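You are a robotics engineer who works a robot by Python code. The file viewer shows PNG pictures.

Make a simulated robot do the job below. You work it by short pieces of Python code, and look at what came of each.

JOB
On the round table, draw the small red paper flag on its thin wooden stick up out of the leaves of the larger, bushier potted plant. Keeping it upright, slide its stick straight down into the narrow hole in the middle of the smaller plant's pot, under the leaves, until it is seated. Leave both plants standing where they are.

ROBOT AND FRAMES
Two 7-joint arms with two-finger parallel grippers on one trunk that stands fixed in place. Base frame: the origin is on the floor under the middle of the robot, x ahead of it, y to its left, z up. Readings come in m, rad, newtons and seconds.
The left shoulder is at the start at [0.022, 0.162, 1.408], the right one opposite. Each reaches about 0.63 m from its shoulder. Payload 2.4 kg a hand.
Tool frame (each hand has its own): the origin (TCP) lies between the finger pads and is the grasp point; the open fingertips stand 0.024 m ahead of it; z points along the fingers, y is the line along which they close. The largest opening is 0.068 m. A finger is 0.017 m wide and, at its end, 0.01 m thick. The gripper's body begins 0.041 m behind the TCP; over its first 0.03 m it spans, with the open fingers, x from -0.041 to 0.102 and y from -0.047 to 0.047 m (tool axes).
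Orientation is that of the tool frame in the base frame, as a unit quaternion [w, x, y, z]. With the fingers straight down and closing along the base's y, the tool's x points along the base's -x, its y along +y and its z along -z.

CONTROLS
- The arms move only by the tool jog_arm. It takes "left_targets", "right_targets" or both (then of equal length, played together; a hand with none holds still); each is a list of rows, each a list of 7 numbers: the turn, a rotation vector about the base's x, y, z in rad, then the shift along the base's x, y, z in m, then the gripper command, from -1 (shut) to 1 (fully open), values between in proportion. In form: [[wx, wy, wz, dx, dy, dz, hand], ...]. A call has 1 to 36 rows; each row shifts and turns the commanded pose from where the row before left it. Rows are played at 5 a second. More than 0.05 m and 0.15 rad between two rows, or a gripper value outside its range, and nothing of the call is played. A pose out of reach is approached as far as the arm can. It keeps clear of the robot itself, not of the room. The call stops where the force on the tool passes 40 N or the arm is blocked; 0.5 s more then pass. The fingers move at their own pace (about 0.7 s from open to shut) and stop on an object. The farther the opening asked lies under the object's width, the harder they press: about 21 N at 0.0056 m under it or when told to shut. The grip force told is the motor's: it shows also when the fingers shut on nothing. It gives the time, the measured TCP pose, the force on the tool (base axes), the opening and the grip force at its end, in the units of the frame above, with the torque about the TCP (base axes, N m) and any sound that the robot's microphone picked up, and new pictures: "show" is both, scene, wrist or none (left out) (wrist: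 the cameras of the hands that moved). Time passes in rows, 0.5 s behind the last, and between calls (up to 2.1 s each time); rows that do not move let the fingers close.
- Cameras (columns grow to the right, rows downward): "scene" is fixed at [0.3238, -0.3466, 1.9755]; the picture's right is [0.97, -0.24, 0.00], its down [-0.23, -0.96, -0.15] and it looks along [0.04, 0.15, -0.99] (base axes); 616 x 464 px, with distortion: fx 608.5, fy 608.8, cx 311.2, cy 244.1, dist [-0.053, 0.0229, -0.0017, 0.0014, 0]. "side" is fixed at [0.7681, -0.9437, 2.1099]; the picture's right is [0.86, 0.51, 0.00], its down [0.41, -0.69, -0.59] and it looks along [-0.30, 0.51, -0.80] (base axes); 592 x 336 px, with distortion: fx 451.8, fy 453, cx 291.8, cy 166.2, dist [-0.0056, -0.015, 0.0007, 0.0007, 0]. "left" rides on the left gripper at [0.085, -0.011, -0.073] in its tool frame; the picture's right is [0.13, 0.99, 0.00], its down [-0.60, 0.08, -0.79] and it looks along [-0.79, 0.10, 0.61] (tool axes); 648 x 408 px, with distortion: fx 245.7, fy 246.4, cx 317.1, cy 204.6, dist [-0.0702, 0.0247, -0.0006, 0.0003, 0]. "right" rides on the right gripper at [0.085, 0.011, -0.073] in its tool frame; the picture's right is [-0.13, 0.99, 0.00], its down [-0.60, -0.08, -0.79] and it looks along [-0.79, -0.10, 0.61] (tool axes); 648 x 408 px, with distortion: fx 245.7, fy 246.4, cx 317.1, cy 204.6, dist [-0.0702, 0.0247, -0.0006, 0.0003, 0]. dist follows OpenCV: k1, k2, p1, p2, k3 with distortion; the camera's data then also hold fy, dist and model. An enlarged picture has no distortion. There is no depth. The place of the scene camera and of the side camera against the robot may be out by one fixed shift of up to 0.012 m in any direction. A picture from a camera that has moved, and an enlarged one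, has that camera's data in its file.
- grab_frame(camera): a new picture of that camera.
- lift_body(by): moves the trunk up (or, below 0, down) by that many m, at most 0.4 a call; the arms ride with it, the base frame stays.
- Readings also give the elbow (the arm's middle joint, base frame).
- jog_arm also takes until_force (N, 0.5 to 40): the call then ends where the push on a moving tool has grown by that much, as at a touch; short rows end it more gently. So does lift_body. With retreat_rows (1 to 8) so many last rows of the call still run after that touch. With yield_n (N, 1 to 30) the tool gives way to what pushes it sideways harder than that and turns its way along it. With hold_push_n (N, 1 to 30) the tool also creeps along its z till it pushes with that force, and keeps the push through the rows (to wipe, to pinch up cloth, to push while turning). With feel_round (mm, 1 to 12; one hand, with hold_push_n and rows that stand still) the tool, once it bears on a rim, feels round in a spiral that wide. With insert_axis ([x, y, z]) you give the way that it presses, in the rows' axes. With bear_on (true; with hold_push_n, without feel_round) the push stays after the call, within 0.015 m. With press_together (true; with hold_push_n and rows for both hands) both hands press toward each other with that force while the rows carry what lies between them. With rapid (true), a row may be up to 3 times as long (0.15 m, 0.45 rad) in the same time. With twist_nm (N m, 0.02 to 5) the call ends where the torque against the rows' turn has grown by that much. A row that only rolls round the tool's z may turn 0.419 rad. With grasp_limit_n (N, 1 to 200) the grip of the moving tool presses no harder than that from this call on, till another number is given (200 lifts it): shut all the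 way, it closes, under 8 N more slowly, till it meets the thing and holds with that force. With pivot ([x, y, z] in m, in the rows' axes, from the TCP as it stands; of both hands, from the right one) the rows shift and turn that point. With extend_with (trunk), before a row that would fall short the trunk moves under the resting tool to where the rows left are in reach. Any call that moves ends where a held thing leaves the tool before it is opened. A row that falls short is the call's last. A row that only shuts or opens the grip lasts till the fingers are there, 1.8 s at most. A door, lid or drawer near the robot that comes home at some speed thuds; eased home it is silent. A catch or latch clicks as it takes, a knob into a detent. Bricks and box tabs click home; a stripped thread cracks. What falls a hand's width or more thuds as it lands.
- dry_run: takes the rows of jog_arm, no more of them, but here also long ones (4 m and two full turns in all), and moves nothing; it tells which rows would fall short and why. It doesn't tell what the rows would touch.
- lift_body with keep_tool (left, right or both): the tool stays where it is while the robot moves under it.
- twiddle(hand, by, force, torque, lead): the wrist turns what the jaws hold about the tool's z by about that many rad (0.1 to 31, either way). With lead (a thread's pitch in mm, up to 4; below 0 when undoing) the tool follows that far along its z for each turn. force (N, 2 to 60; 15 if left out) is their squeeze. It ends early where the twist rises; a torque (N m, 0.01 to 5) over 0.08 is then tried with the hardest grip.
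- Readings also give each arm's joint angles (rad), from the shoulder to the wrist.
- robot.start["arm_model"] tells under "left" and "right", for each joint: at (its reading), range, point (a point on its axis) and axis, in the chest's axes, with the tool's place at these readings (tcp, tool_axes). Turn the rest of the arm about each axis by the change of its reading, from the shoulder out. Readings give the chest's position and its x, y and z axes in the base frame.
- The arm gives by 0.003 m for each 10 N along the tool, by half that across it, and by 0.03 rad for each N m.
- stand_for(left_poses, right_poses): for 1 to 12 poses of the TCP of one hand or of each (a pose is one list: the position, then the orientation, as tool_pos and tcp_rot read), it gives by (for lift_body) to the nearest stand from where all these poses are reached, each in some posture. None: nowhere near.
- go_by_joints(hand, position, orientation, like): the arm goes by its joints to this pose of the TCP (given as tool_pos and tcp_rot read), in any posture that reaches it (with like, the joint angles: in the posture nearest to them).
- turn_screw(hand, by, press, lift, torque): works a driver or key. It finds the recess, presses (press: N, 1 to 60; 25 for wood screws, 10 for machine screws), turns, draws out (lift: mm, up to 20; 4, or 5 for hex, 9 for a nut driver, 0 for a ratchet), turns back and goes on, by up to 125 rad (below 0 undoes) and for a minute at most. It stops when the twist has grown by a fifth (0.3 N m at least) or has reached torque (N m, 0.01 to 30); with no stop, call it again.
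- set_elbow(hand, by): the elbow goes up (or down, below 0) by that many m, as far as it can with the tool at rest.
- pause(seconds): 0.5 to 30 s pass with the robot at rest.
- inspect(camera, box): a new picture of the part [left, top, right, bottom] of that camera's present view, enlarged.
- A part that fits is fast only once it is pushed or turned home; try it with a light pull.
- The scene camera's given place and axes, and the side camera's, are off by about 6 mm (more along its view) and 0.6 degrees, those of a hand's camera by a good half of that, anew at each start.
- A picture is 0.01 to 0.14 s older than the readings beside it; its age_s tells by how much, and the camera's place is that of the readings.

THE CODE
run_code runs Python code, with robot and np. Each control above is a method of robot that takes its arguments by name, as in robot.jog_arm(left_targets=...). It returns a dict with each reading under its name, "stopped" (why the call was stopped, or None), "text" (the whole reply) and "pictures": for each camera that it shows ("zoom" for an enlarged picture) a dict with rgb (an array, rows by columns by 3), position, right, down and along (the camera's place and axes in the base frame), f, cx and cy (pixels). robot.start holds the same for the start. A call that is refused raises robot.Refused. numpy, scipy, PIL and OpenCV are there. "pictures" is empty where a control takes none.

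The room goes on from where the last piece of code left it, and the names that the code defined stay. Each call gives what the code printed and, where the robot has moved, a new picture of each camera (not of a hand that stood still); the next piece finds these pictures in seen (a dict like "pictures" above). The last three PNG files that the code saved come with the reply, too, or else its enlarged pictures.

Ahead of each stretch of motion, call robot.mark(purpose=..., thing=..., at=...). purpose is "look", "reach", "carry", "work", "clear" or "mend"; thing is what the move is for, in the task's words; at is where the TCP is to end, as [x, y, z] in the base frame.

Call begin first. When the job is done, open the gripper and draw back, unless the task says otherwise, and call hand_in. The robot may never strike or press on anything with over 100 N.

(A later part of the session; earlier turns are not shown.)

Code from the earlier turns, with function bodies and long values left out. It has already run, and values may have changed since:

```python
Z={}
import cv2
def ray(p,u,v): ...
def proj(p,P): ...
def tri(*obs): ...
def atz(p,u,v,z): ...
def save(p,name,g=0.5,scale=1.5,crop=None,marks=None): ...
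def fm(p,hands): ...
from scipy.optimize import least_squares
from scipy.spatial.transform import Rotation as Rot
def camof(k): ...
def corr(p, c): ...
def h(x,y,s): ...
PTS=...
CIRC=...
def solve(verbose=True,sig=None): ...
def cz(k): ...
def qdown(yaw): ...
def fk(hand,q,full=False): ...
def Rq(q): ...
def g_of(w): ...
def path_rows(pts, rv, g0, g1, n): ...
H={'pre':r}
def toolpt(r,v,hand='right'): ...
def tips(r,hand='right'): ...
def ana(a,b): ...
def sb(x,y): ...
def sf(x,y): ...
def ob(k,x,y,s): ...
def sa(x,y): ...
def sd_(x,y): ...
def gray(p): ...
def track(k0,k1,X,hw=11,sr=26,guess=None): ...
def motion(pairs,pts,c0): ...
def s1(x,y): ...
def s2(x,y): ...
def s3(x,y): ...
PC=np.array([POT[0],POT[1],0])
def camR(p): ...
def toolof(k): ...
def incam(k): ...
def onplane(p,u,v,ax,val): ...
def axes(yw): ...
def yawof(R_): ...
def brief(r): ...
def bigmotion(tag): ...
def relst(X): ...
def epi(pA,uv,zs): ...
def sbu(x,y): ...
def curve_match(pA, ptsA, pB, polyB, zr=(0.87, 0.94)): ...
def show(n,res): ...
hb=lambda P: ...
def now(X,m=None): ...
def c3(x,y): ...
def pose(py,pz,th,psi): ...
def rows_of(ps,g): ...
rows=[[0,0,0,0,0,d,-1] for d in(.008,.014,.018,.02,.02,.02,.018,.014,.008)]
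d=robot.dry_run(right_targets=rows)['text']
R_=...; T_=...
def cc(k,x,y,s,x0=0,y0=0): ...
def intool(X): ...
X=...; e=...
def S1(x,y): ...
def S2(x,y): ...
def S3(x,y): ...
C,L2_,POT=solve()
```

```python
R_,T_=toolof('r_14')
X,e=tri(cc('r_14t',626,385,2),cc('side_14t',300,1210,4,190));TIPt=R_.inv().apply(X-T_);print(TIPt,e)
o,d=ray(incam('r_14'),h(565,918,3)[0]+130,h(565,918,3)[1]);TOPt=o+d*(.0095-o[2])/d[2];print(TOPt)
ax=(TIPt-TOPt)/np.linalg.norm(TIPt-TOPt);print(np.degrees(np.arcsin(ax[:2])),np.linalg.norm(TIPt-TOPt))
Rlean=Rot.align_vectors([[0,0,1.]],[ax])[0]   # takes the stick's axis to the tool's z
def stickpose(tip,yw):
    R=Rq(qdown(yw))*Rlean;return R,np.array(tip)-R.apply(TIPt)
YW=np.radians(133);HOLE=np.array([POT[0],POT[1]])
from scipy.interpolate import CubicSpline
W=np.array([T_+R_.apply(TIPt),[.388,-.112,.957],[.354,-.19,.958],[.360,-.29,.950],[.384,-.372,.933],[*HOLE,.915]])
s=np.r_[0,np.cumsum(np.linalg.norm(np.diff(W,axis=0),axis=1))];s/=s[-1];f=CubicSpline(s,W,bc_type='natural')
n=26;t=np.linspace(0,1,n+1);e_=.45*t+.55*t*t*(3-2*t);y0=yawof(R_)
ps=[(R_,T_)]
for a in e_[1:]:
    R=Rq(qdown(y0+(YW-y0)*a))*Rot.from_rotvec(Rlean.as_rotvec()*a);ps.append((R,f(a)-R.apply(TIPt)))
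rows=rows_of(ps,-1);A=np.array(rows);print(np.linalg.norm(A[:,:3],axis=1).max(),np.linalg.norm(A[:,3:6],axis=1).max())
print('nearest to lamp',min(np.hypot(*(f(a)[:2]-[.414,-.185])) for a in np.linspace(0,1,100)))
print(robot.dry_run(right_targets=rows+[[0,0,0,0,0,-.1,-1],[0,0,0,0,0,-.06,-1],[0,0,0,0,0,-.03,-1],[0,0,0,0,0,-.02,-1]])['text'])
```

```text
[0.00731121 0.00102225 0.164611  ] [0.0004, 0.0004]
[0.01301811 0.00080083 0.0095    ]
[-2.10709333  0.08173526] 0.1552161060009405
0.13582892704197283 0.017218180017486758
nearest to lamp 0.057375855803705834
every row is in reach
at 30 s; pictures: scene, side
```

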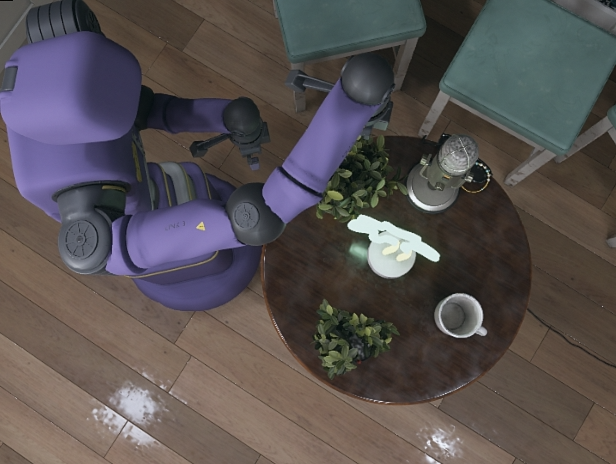

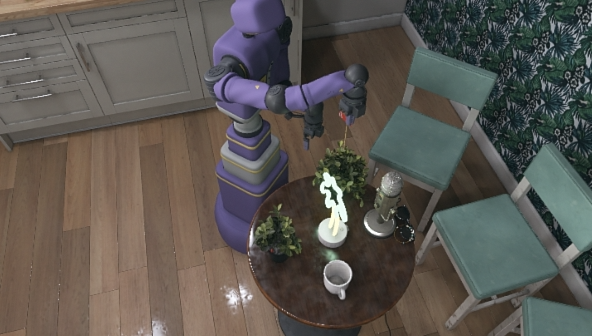

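```python
robot.mark(purpose='carry',thing='red paper flag',at=stickpose([*HOLE,.72],YW)[1].tolist())
r=robot.jog_arm(right_targets=rows,show='none');print(r['text']);H['over']=r
Z['r_15']=robot.inspect(camera='right',box=[245,0,385,100])['pictures']['zoom']
Z['r_15w']=robot.inspect(camera='right',box=[235,10,395,215])['pictures']['zoom']
Z['side_15']=robot.inspect(camera='side',box=[238,170,328,270])['pictures']['zoom']
R_,T_=toolof('r_15');print(T_,ps[-1][1],'tip',T_+R_.apply(TIPt),'axis',np.degrees(R_.apply(ax)[:2]))
ring=lambda k,z,R:[proj(cz(k),[POT[0]+R*np.cos(a),POT[1]+R*np.sin(a),z]) for a in np.radians(np.arange(0,360,6))]
save(Z['r_15'],'a.png',0.5,2,marks=[(*proj(incam('r_15'),TIPt),(255,0,0))]+[(*proj(cz('r_15'),[*HOLE,z]),(0,255,255)) for z in np.arange(.77,.92,.02)]+ring('r_15',POT[2],POT[3]))
save(Z['side_15'],'b.png',0.6,3,crop=(140,0,450,335),marks=[(*proj(cz('side_15'),[*HOLE,z]),(0,255,255)) for z in np.arange(.77,1.06,.02)])
```

```text
time_s: 36.6
left_tool_pos: [0.2736, 0.034, 0.8035]
left_tcp_rot: [-0.008, 0.0, 1.0, -0.001]
left_force: [0.2, 0.6, 0.0]
left_moment: [0.06, -0.02, 0.03]
left_grip_width: 0.0677
left_grip_force: 0.0
left_joint angles: [0.154, -0.112, -0.449, 1.915, -0.07, -2.028, 0.426]
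left_elbow: [0.0811, 0.1238, 0.8954]
right_tool_pos: [0.3803, -0.3805, 1.0768]
right_tcp_rot: [0.006, 0.918, -0.397, 0.015]
right_force: [0.3, 0.2, -0.2]
right_moment: [0.0, 0.0, 0.06]
right_grip_width: 0.0
right_grip_force: 20.5
right_joint angles: [2.054, 1.129, -1.67, 1.222, 1.613, -1.847, -2.238]
right_elbow: [0.1567, -0.3644, 1.1758]
right joints allow a turn about the tool's z of: [5.236, -0.698]
trunk travel left (down, up): [-0.349, 0.5]
chest position: [0.0259, -0.0034, 1.1328]
chest axes: [[0.9957, 0.0002, -0.0921], [0.0, 1.0, 0.0022], [0.0921, -0.0022, 0.9957]]
[ 0.37938251 -0.38098073  1.07819469] [ 0.38113939 -0.3792126   1.07923217] tip [ 0.38747594 -0.39073772  0.9139066 ] axis [-0.16556202  0.18213697]
at 37 s; pictures: scene, right, side, a.png, b.png
```

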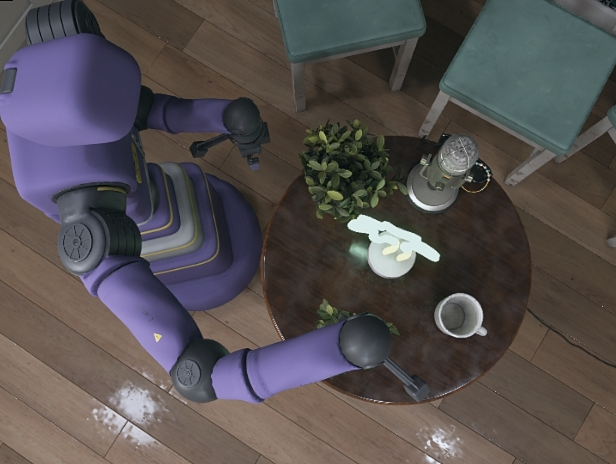

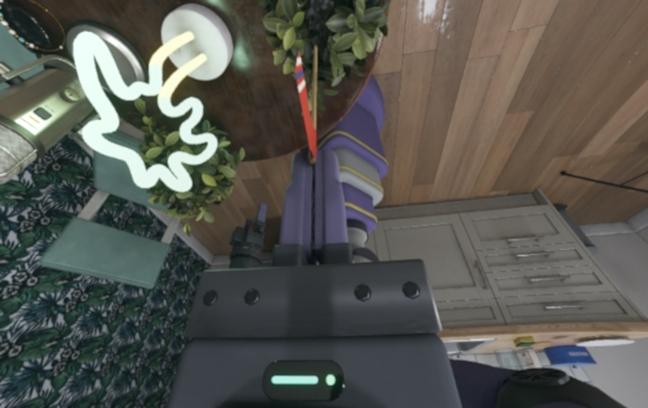

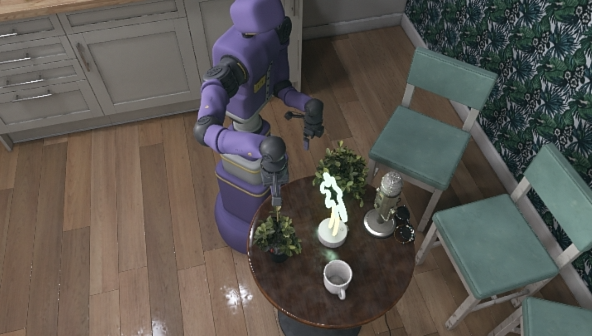

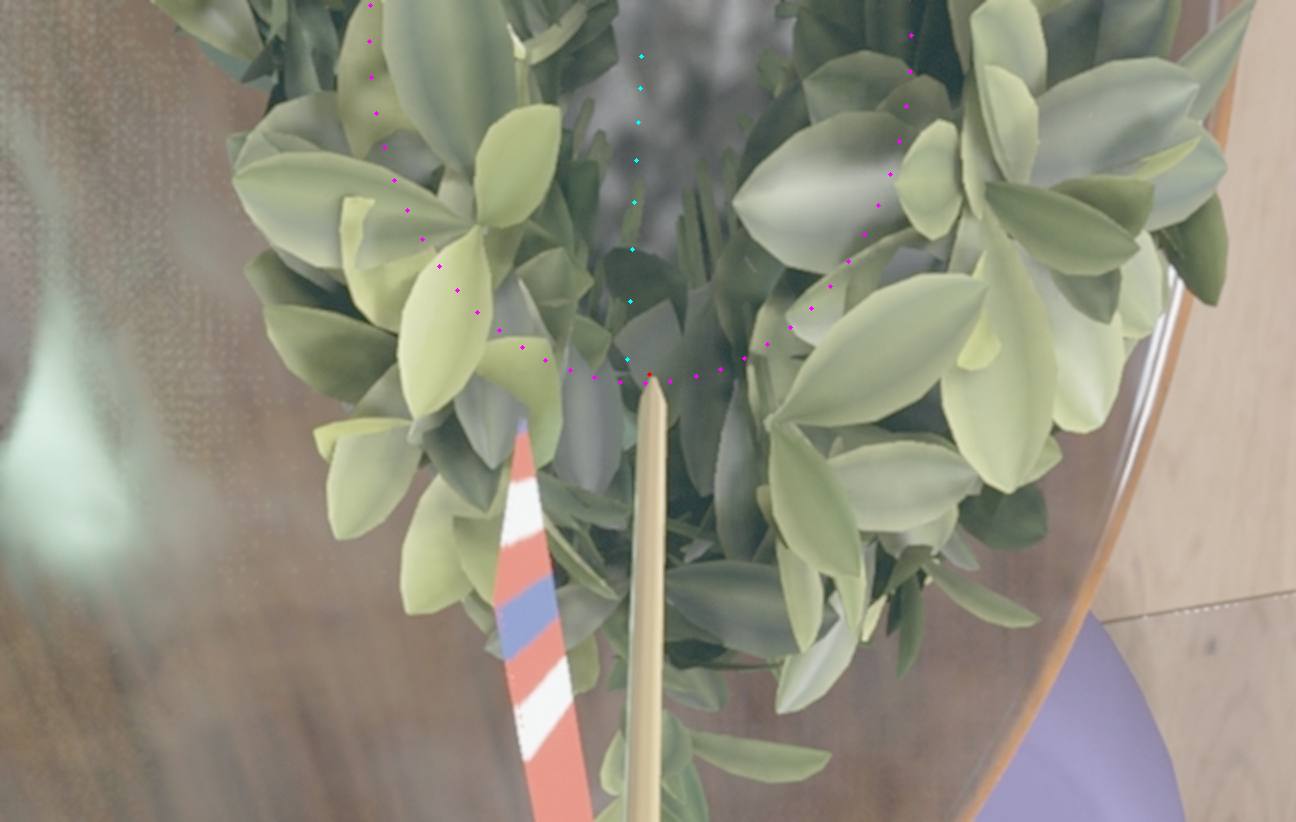

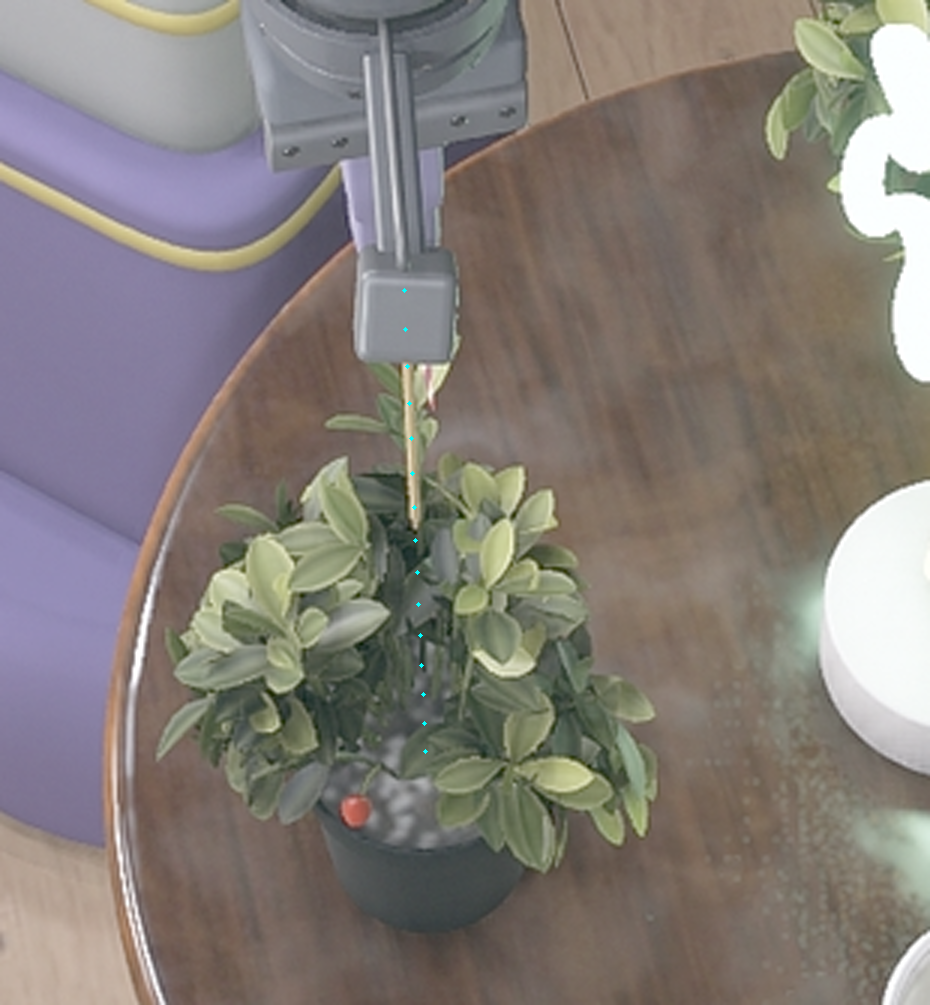

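```python
LM={'Rnode':((921,635),(840,708)),'Rbright':((884,492),(890,535)),'Rsmall':((963,789),(762,765)),'Rpale':((1128,478),(1057,710)),'Fgray':((731,835),(597,768)),'T4':((200,543),(440,305)),
'Qbright':((681,251),(921,408)),'Qpale':((804,261),(992,465)),'Fbig':((265,885),(280,578)),'La2':((310,672),(432,415))}
LM3={n:tri(s1(*a),s2(*b))[0] for n,(a,b) in LM.items()};LM3['berry']=L2_['berry']
OB15={'Rbright':(417,417),'Rsmall':(558,107),'Rpale':(234,182),'Fgray':(734,203),'T4':(830,755),'Qbright':(408,612),'Qpale':(338,538),'Fbig':(1008,491),'Rnode':(479,227),'La2':(855,573)}
def register(k,OB,s=2,rimpts=None):
    def res(x):
        p=corr(cz(k),x);r_=list(x[:3]/.003)+list(x[3:]/.003)
        for n,uv in OB.items():
            o,d=ray(p,*h(*uv,s));w=LM3[n]-o;e=w-d*(w@d);r_+=[e@p['right']/.0005,e@p['down']/.0005]
        for uv in rimpts or []:
            q=atz(p,*h(*uv,s),POT[2]);o,d=ray(p,*h(*uv,s));q=o+d*(POT[2]-o[2])/d[2];r_.append((np.hypot(*(q[:2]-HOLE))-POT[3])/.0005)
        return np.array(r_)
    so=least_squares(res,np.zeros(6),loss='cauchy',x_scale=.001);p=corr(cz(k),so.x)
    print('res mm',{n:np.round(so.fun[6+2*i:8+2*i]*.5,1).tolist() for i,n in enumerate(OB)},np.round(so.fun[6+2*len(OB):]*.5,1));print('x',np.round(so.x,4))
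    R_,T_=toolof(k);X=T_+R_.apply(TIPt);q=cz(k);c=camR(q).inv().apply(X-q['position']);Xr=p['position']+camR(p).apply(c)
    print('tip by arm',np.round(X,4),'by plant',np.round(Xr,4),'off hole mm',np.round((Xr[:2]-HOLE)*1000,1))
    return p,Xr
p15,X15=register('r_15',OB15)
Z['side_15t']=robot.inspect(camera='side',box=[250,200,306,246])['pictures']['zoom']
print('tip side+hand',tri((p15,*h(652,377,2)),cc('side_15',415,529,3,140)))
save(Z['r_15'],'a.png',0.5,2,marks=[proj(p15,X) for X in LM3.values()]+[(*proj(p15,[*HOLE,z]),(0,255,255)) for z in np.arange(.77,.92,.02)])
```

```text
res mm {'Rbright': [-0.3, 0.0], 'Rsmall': [0.0, 0.1], 'Rpale': [0.0, 0.1], 'Fgray': [0.1, -0.1], 'T4': [-0.1, -0.1], 'Qbright': [0.1, 0.1], 'Qpale': [-0.0, 0.1], 'Fbig': [-0.5, -0.2], 'Rnode': [0.1, -0.1], 'La2': [0.5, 6.5]} []
x [-0.0034  0.      0.0014  0.     -0.0001 -0.0009]
tip by arm [ 0.3875 -0.3907  0.9139] by plant [ 0.3897 -0.3878  0.913 ] off hole mm [0.  1.7]
tip side+hand (array([ 0.3892, -0.3882,  0.9143]), [0.0003, 0.0003])
at 37 s; pictures: a.png
```

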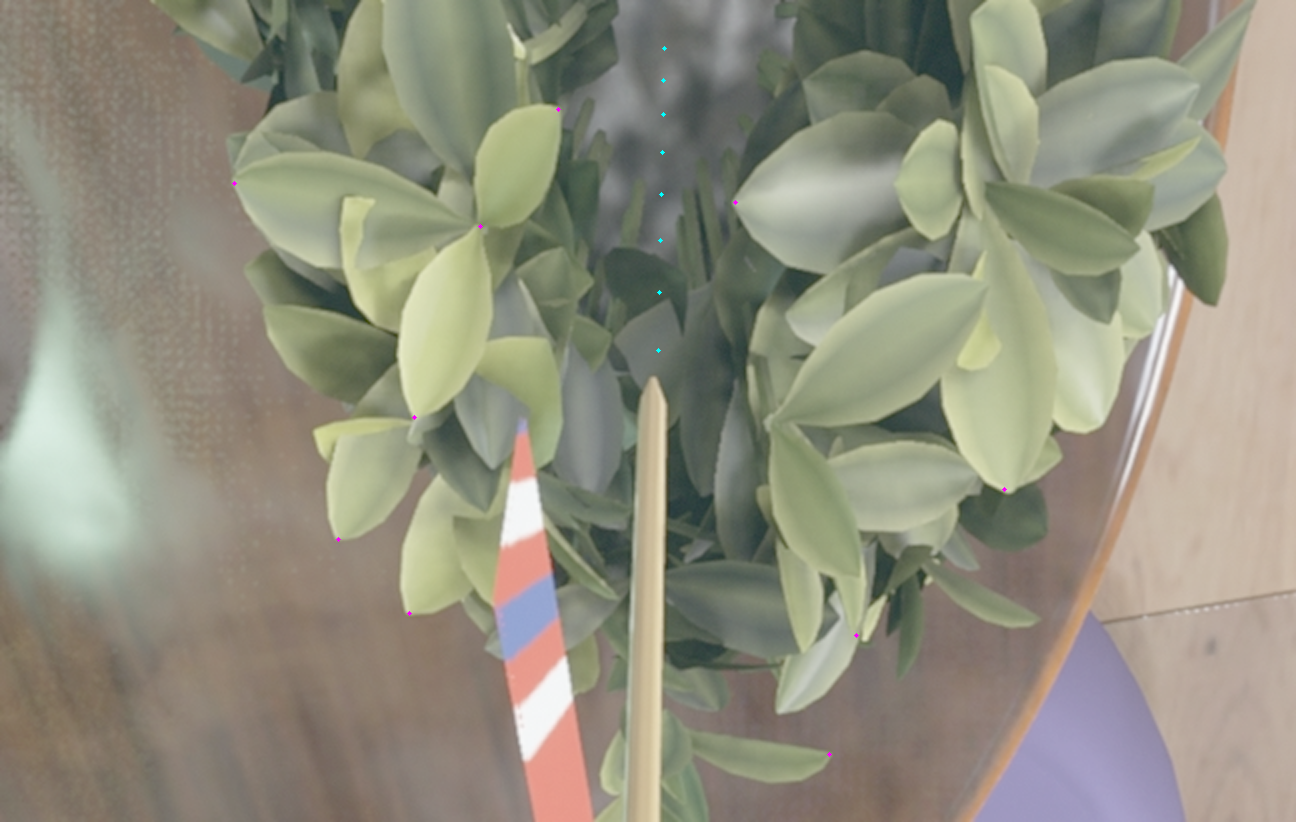

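```python
dxy=HOLE-X15[:2];dxy[1]+=.0002
rows=path_rows([[0,0,0],[*dxy,-.03],[*dxy,-.122]],[0,0,0],-1,-1,10)
robot.mark(purpose='carry',thing='red paper flag',at=[.380,-.382,.885])
r=robot.jog_arm(right_targets=rows,show='none');brief(r)
Z['r_16']=robot.inspect(camera='right',box=[215,0,415,130])['pictures']['zoom']
Z['r_16t']=robot.inspect(camera='right',box=[262,0,372,70])['pictures']['zoom']
Z['side_16']=robot.inspect(camera='side',box=[252,225,308,268])['pictures']['zoom']
R_,T_=toolof('r_16');print(T_,'tip',T_+R_.apply(TIPt),'axis',np.degrees(R_.apply(ax)[:2]))
p=corr(cz('r_16'),np.array([-.0034,0,.0014,0,0,-.0009]))
print({n:np.round(proj(p,X)*2).tolist() for n,X in LM3.items()})
save(Z['r_16'],'a.png',0.5,2,marks=[proj(p,X) for X in LM3.values()])
save(Z['r_16t'],'b.png',0.45,2)
save(Z['side_16'],'c.png',0.5,2,marks=[(*proj(cz('side_16'),[*HOLE,z]),(0,255,255)) for z in np.arange(.77,.9,.01)])
```

```text
time_s 39.0; right_tool_pos [0.3779, -0.3803, 0.9543]; right_tcp_rot [0.006, 0.918, -0.397, 0.015]; right_force [-0.6, 0.2, 0.1]; right_moment [-0.02, 0.0, 0.02]; right_grip_width 0.0; right_grip_force 20.4; stopped None; 
[]
[ 0.37981347 -0.37954076  0.95488513] tip [ 0.38773024 -0.38944736  0.79059738] axis [-0.22655739  0.13047159]
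{'Rnode': [444.0, 549.0], 'Rbright': [365.0, 779.0], 'Rsmall': [533.0, 453.0], 'Rpale': [137.0, 518.0], 'Fgray': [750.0, 500.0], 'T4': [845.0, 1020.0], 'Qbright': [381.0, 895.0], 'Qpale': [297.0, 836.0], 'Fbig': [1044.0, 761.0], 'La2': [879.0, 928.0], 'berry': [850.0, -0.0]}
at 39 s; pictures: scene, right, side, a.png, b.png, c.png
```

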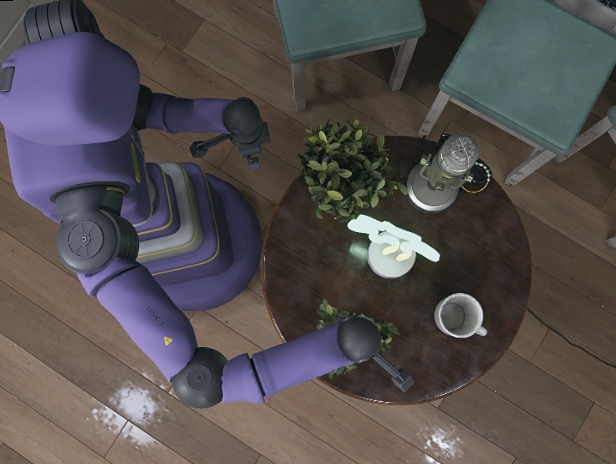

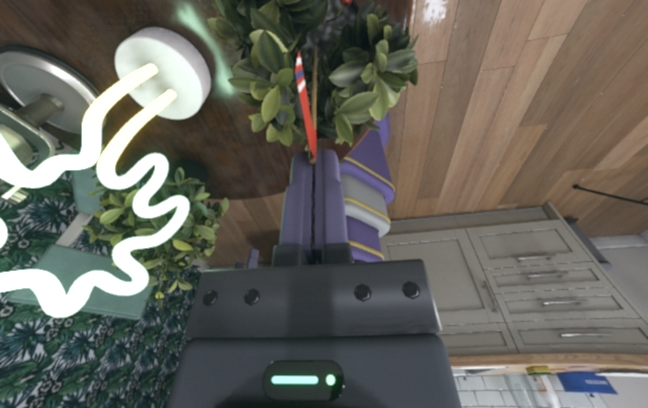

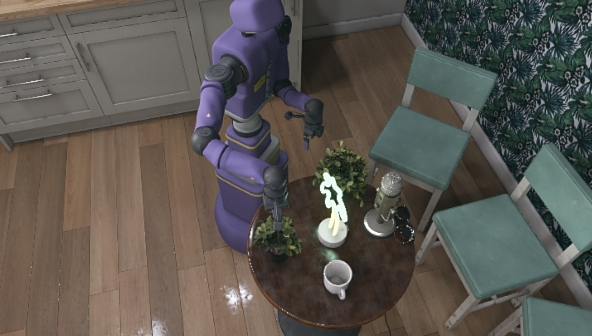

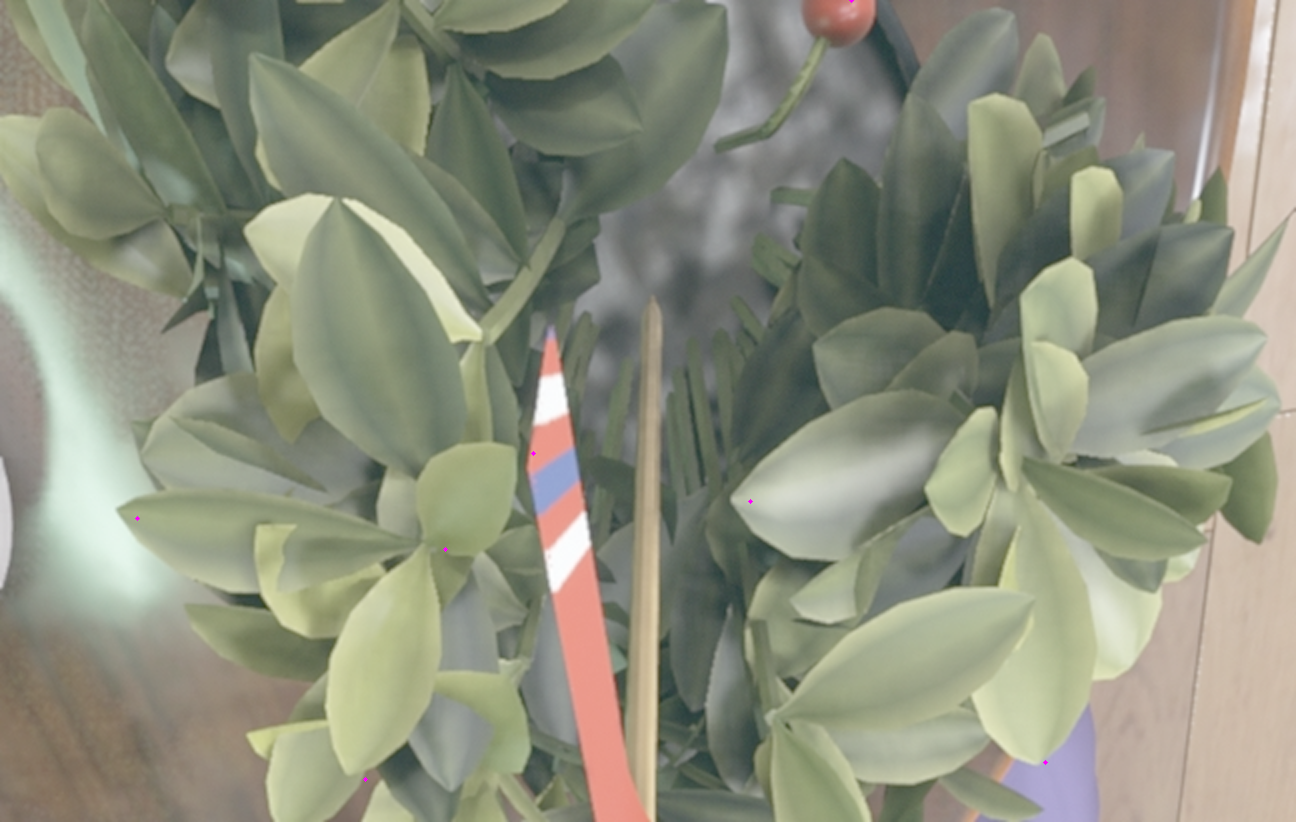

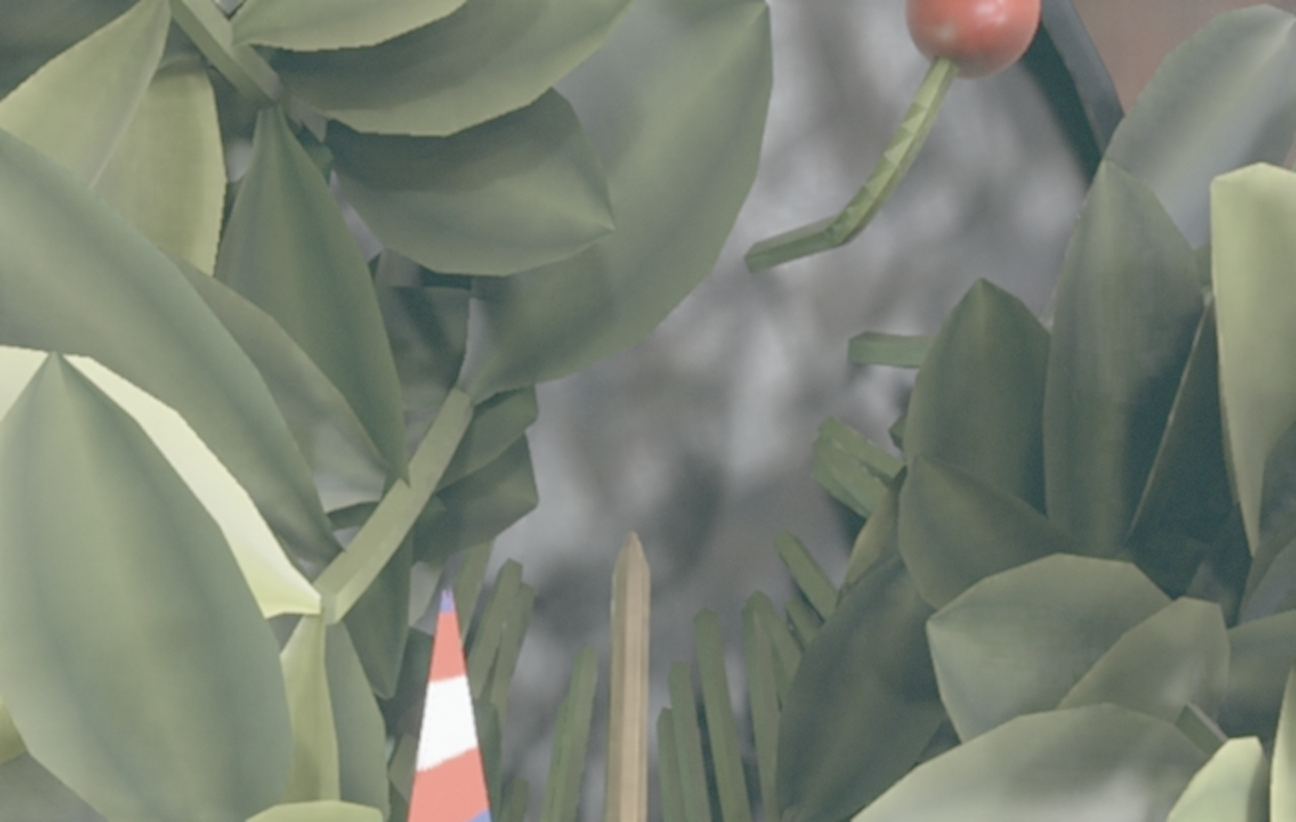

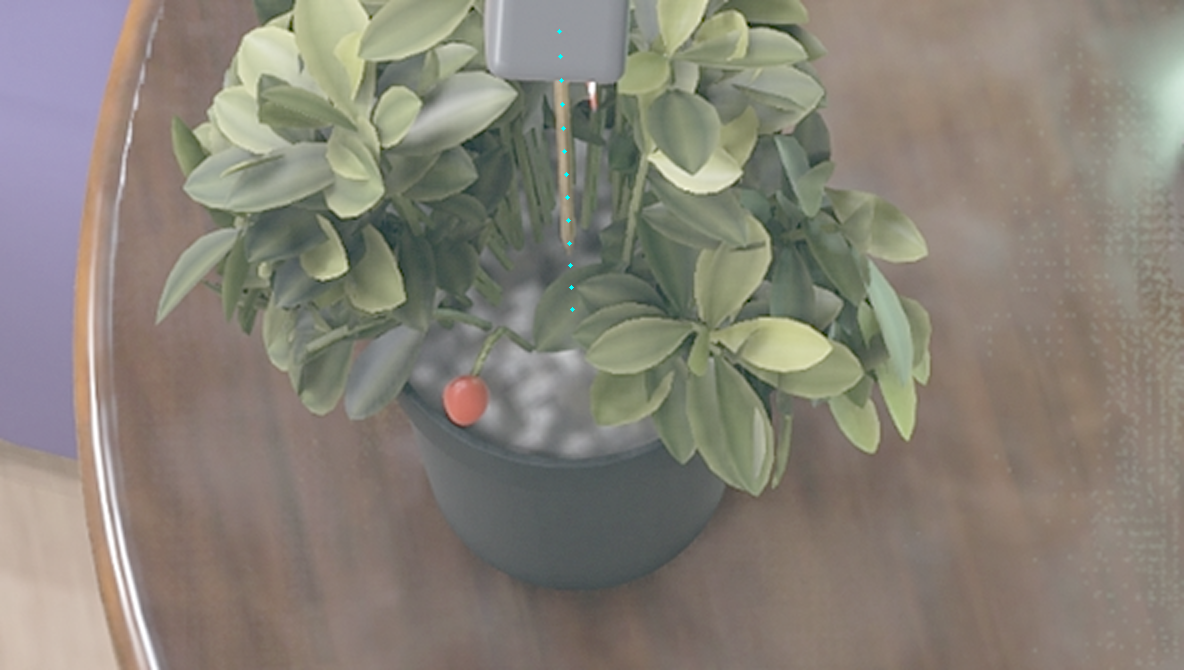

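```python
LM3['dklow']=tri(s1(893,988),cc('side_s2',536,348,2))[0];LM3['dk2']=tri(s1(903,878),cc('side_s2',578,285,2))[0];LM3['Rbig']=tri(s1(1145,800),s2(878,893))[0]
OB16={'Rnode':(424,543),'Rbright':(353,773),'Rsmall':(514,446),'Rpale':(118,511),'Fgray':(731,499),'Fbig':(1035,764),'berry':(839,10),'dklow':(724,5),'dk2':(642,128),'Rbig':(338,199)}
p16,X16=register('r_16',OB16,rimpts=[(890,2),(905,30),(920,66)])
u,v=h(633,534,2);o,d=ray(cz('r_16t'),u,v);uv=proj(cz('r_16'),o+d*.2)
print('tip px',uv*2,proj(incam('r_16'),TIPt)*2)
print('tip on plane',atz(p16,*uv,X16[2]),'side ray at that height',atz(*cc('side_16',568,250,2),X16[2]),HOLE)
c=np.array([0,0,0,0,0,0.]);q=dict(cz('r_16t'))
for a in('position','right','down','along'): q[a]=p16[a]
mk=[(*proj(q,[*HOLE,z]),(0,255,255)) for z in(.765,.77,.775,.78,.785,.79)]
for rr in(.005,.01): mk+=[proj(q,[HOLE[0]+rr*np.cos(a),HOLE[1]+rr*np.sin(a),.775]) for a in np.radians(np.arange(0,360,15))]
mk+=[(*proj(q,[HOLE[0]+POT[3]*np.cos(a),HOLE[1]+POT[3]*np.sin(a),POT[2]]),(255,0,0)) for a in np.radians(np.arange(0,360,3))]
save(Z['r_16t'],'b.png',0.45,2,marks=mk)
```

```text
res mm {'Rnode': [0.3, 0.1], 'Rbright': [-0.5, 0.2], 'Rsmall': [0.0, 0.1], 'Rpale': [0.0, 0.1], 'Fgray': [0.4, -0.2], 'Fbig': [-0.3, -0.5], 'berry': [-0.2, -0.9], 'dklow': [0.2, 0.1], 'dk2': [-0.4, -0.2], 'Rbig': [0.2, 0.2]} [-0. -0. -0.]
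x [-0.0017  0.0004  0.0019  0.0012 -0.0003 -0.0013]
tip by arm [ 0.3877 -0.3894  0.7906] by plant [ 0.3885 -0.3871  0.7897] off hole mm [-1.2  2.4]
tip px [652.15280377 296.37978588] [648.69437741 292.33122037]
tip on plane [ 0.3878 -0.387   0.7897] side ray at that height [ 0.3875 -0.3867  0.7897] [ 0.38967392 -0.38951962]
at 39 s; pictures: b.png
```

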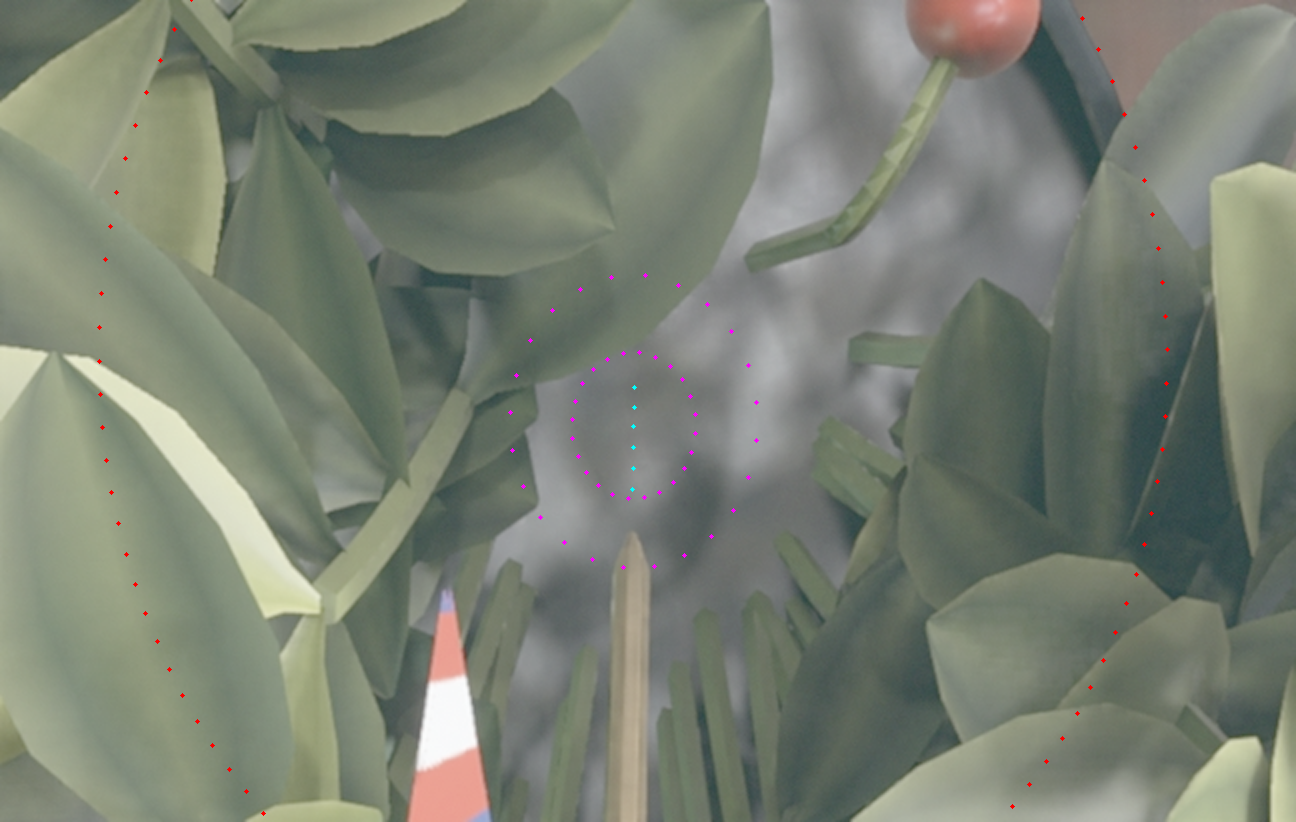

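```python
dxy=HOLE-np.array([.3879,-.387])
rows=[[0,0,0,*(dxy*.5),-.0015,-1],[0,0,0,*(dxy*.5),-.002,-1],[0,0,0,0,0,-.002,-1]]
r=robot.jog_arm(right_targets=rows,until_force=2,show='none');brief(r)
def follow(k0,k1,OB,p0,guess):
    # find the landmarks of k0 again in k1
    A=gray(Z[k0]);B=gray(Z[k1]);out={}
    for n,uv in OB.items():
        u,v=h(*uv,2);g=np.array([u,v])+proj(guess,LM3[n])-proj(p0,LM3[n]);hw=8;sr=12
        Ap=cv2.copyMakeBorder(A,40,40,40,40,cv2.BORDER_REPLICATE);Bp=cv2.copyMakeBorder(B,40,40,40,40,cv2.BORDER_REPLICATE)
        if not(4<v<400 and 4<g[1]<400 and 4<g[0]<640): continue
        t=cv2.getRectSubPix(Ap,(2*hw+1,2*hw+1),(float(u+40),float(v+40)));gi=np.round(g).astype(int)
        s=Bp[gi[1]+40-hw-sr:gi[1]+41+hw+sr,gi[0]+40-hw-sr:gi[0]+41+hw+sr]
        m=cv2.matchTemplate(s,t,cv2.TM_CCOEFF_NORMED);_,mx,_,(x,y)=cv2.minMaxLoc(m)
        if mx<.8 or x in(0,2*sr) or y in(0,2*sr): continue
        dx=.5*(m[y,x-1]-m[y,x+1])/(m[y,x-1]-2*m[y,x]+m[y,x+1]);dy=.5*(m[y-1,x]-m[y+1,x])/(m[y-1,x]-2*m[y,x]+m[y+1,x])
        out[n]=((gi[0]+x-sr+dx+.5)*2-.5,(gi[1]+y-sr+dy+.5)*2-.5)
    return out
def look(tag,k0,OB0,p0):
    k='r_'+tag
    Z[k]=robot.inspect(camera='right',box=[215,0,415,130])['pictures']['zoom']
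    Z[k+'t']=robot.inspect(camera='right',box=[262,10,372,80])['pictures']['zoom']
    Z['side_'+tag]=robot.inspect(camera='side',box=[252,225,308,268])['pictures']['zoom']
    OB=follow(k0,k,OB0,p0,corr(cz(k),np.array([-.0017,.0004,.0019,.0012,-.0003,-.0013])))
    p,X=register(k,OB);Xp=atz(p,*uv,X[2]);print('tip on plane',Xp,'off',np.round((Xp[:2]-HOLE)*1000,1))
    q=dict(cz(k+'t'))
    for a in('position','right','down','along'): q[a]=p[a]
    save(Z[k+'t'],'a.png',0.45,2,marks=[(*proj(q,[*HOLE,z]),(0,255,255)) for z in(.77,.775,.78,.785)]+[proj(q,Xp)])
    save(ana(Z['side_s2'],Z['side_'+tag]),'b.png',0.5,2,marks=[(*proj(cz('side_'+tag),[*HOLE,z]),(255,255,0)) for z in np.arange(.77,.9,.01)])
    return k,OB,p,Xp
k17,OB17,p17,X17=look('17','r_16',OB16,p16)
```

```text
time_s 40.1; right_tool_pos [0.3809, -0.383, 0.9478]; right_tcp_rot [0.006, 0.918, -0.397, 0.015]; right_force [0.2, -0.5, 1.0]; right_moment [0.07, 0.04, 0.0]; right_grip_width 0.0; right_grip_force 20.5; stopped None; 
[]
res mm {'Rnode': [0.4, 0.1], 'Rsmall': [-0.1, 0.2], 'Rpale': [0.0, 0.1], 'Fgray': [0.3, -0.1], 'berry': [-0.2, -1.0], 'dk2': [-0.4, 0.0]} []
x [-0.0022  0.0013  0.0008  0.0004 -0.0003 -0.0021]
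tip by arm [ 0.3891 -0.3935  0.7843] by plant [ 0.3905 -0.3909  0.7848] off hole mm [ 0.8 -1.3]
tip on plane [ 0.3898 -0.3907  0.7848] off [ 0.1 -1.2]
at 40 s; pictures: scene, right, side, a.png, b.png
```

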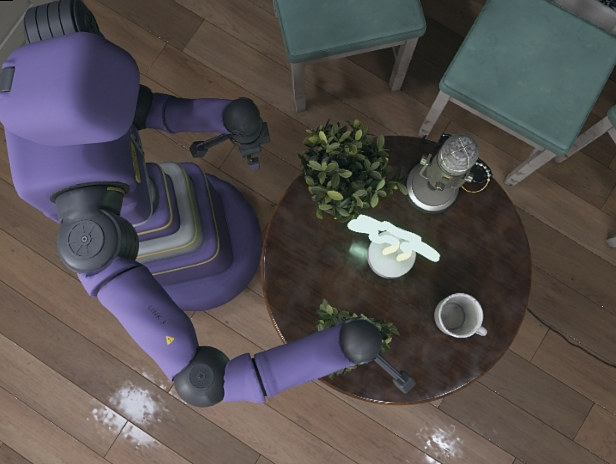

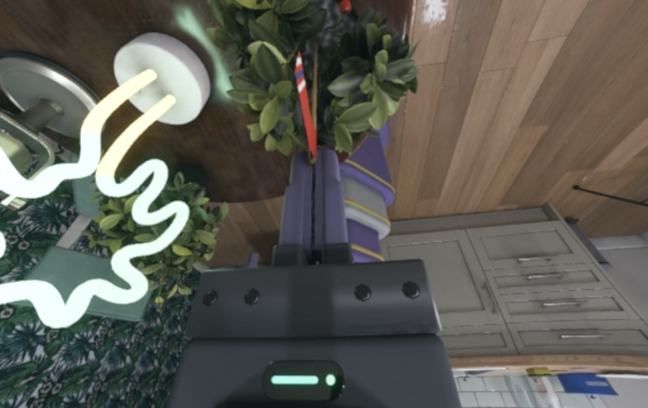

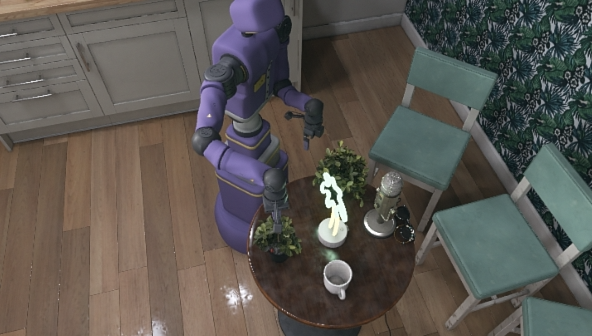

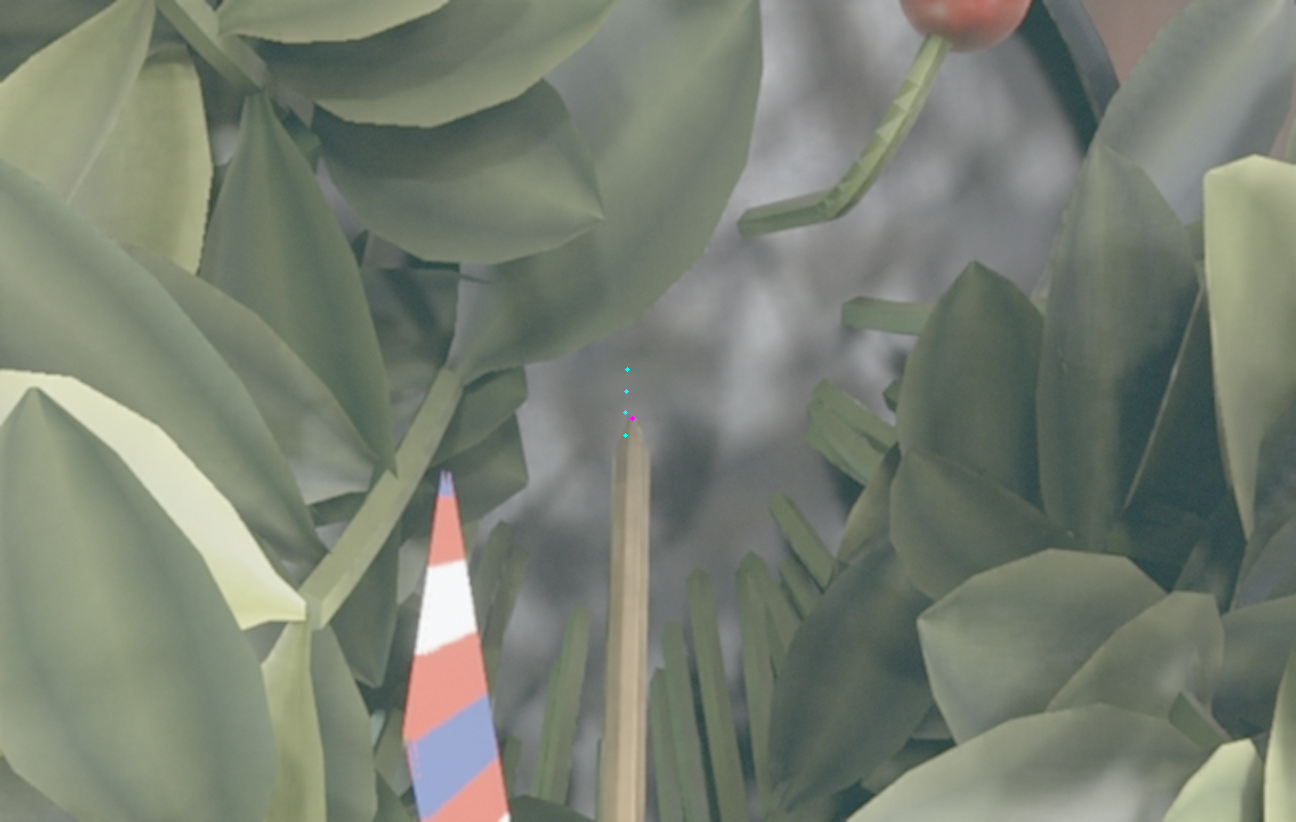

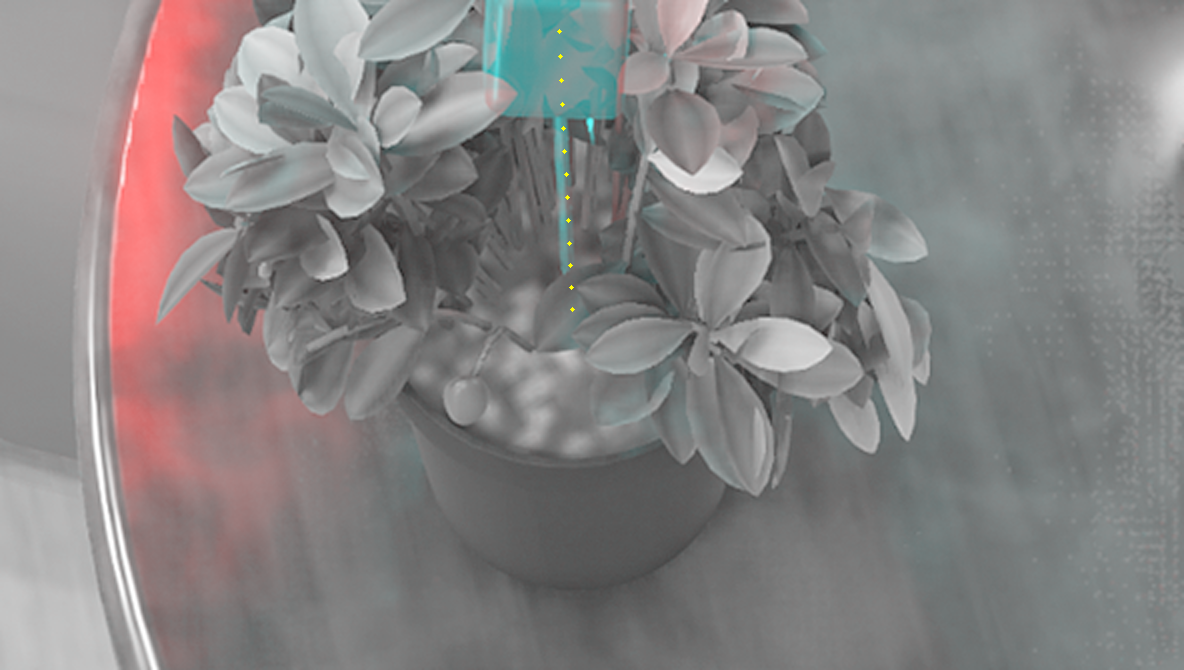

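```python
rows=[[0,0,0,0,.0003,-.0015,-1]]*2+[[0,0,0,0,0,-.0015,-1]]*10+[[0,0,0,0,0,-.002,-1]]*5
robot.mark(purpose='work',thing='red paper flag',at=[.381,-.382,.885])
r=robot.jog_arm(right_targets=rows,until_force=2,show='none');brief(r)
k18,OB18,p18,X18=look('18',k17,OB17,p17)
```

```text
time_s 41.8; right_tool_pos [0.3809, -0.3826, 0.9442]; right_tcp_rot [0.006, 0.918, -0.397, 0.015]; right_force [-0.6, 0.3, 0.0]; right_moment [-0.02, -0.03, 0.02]; right_grip_width 0.0; right_grip_force 20.0; stopped stopped in row 6 (right hand): the force on the tool changed by as much as was asked; the commanded pose now lies on the row's line, as far along as the tool got; 
["stopped in row 6 (right hand): the force on the tool changed by as much as was asked; the commanded pose now lies on the row's line, as far along as the tool got"]
res mm {'Rnode': [0.4, 0.1], 'Rsmall': [-0.0, 0.2], 'Rpale': [-0.1, 0.0], 'Fgray': [0.3, -0.1], 'berry': [-0.1, -0.9], 'dk2': [-0.3, 0.0]} []
x [-0.0007  0.0012 -0.0004  0.0005 -0.0002 -0.0014]
tip by arm [ 0.3911 -0.3915  0.7785] by plant [ 0.3917 -0.3906  0.7797] off hole mm [ 2.  -1.1]
tip on plane [ 0.391  -0.3905  0.7797] off [ 1.3 -1. ]
at 42 s; pictures: scene, right, side, a.png, b.png
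```

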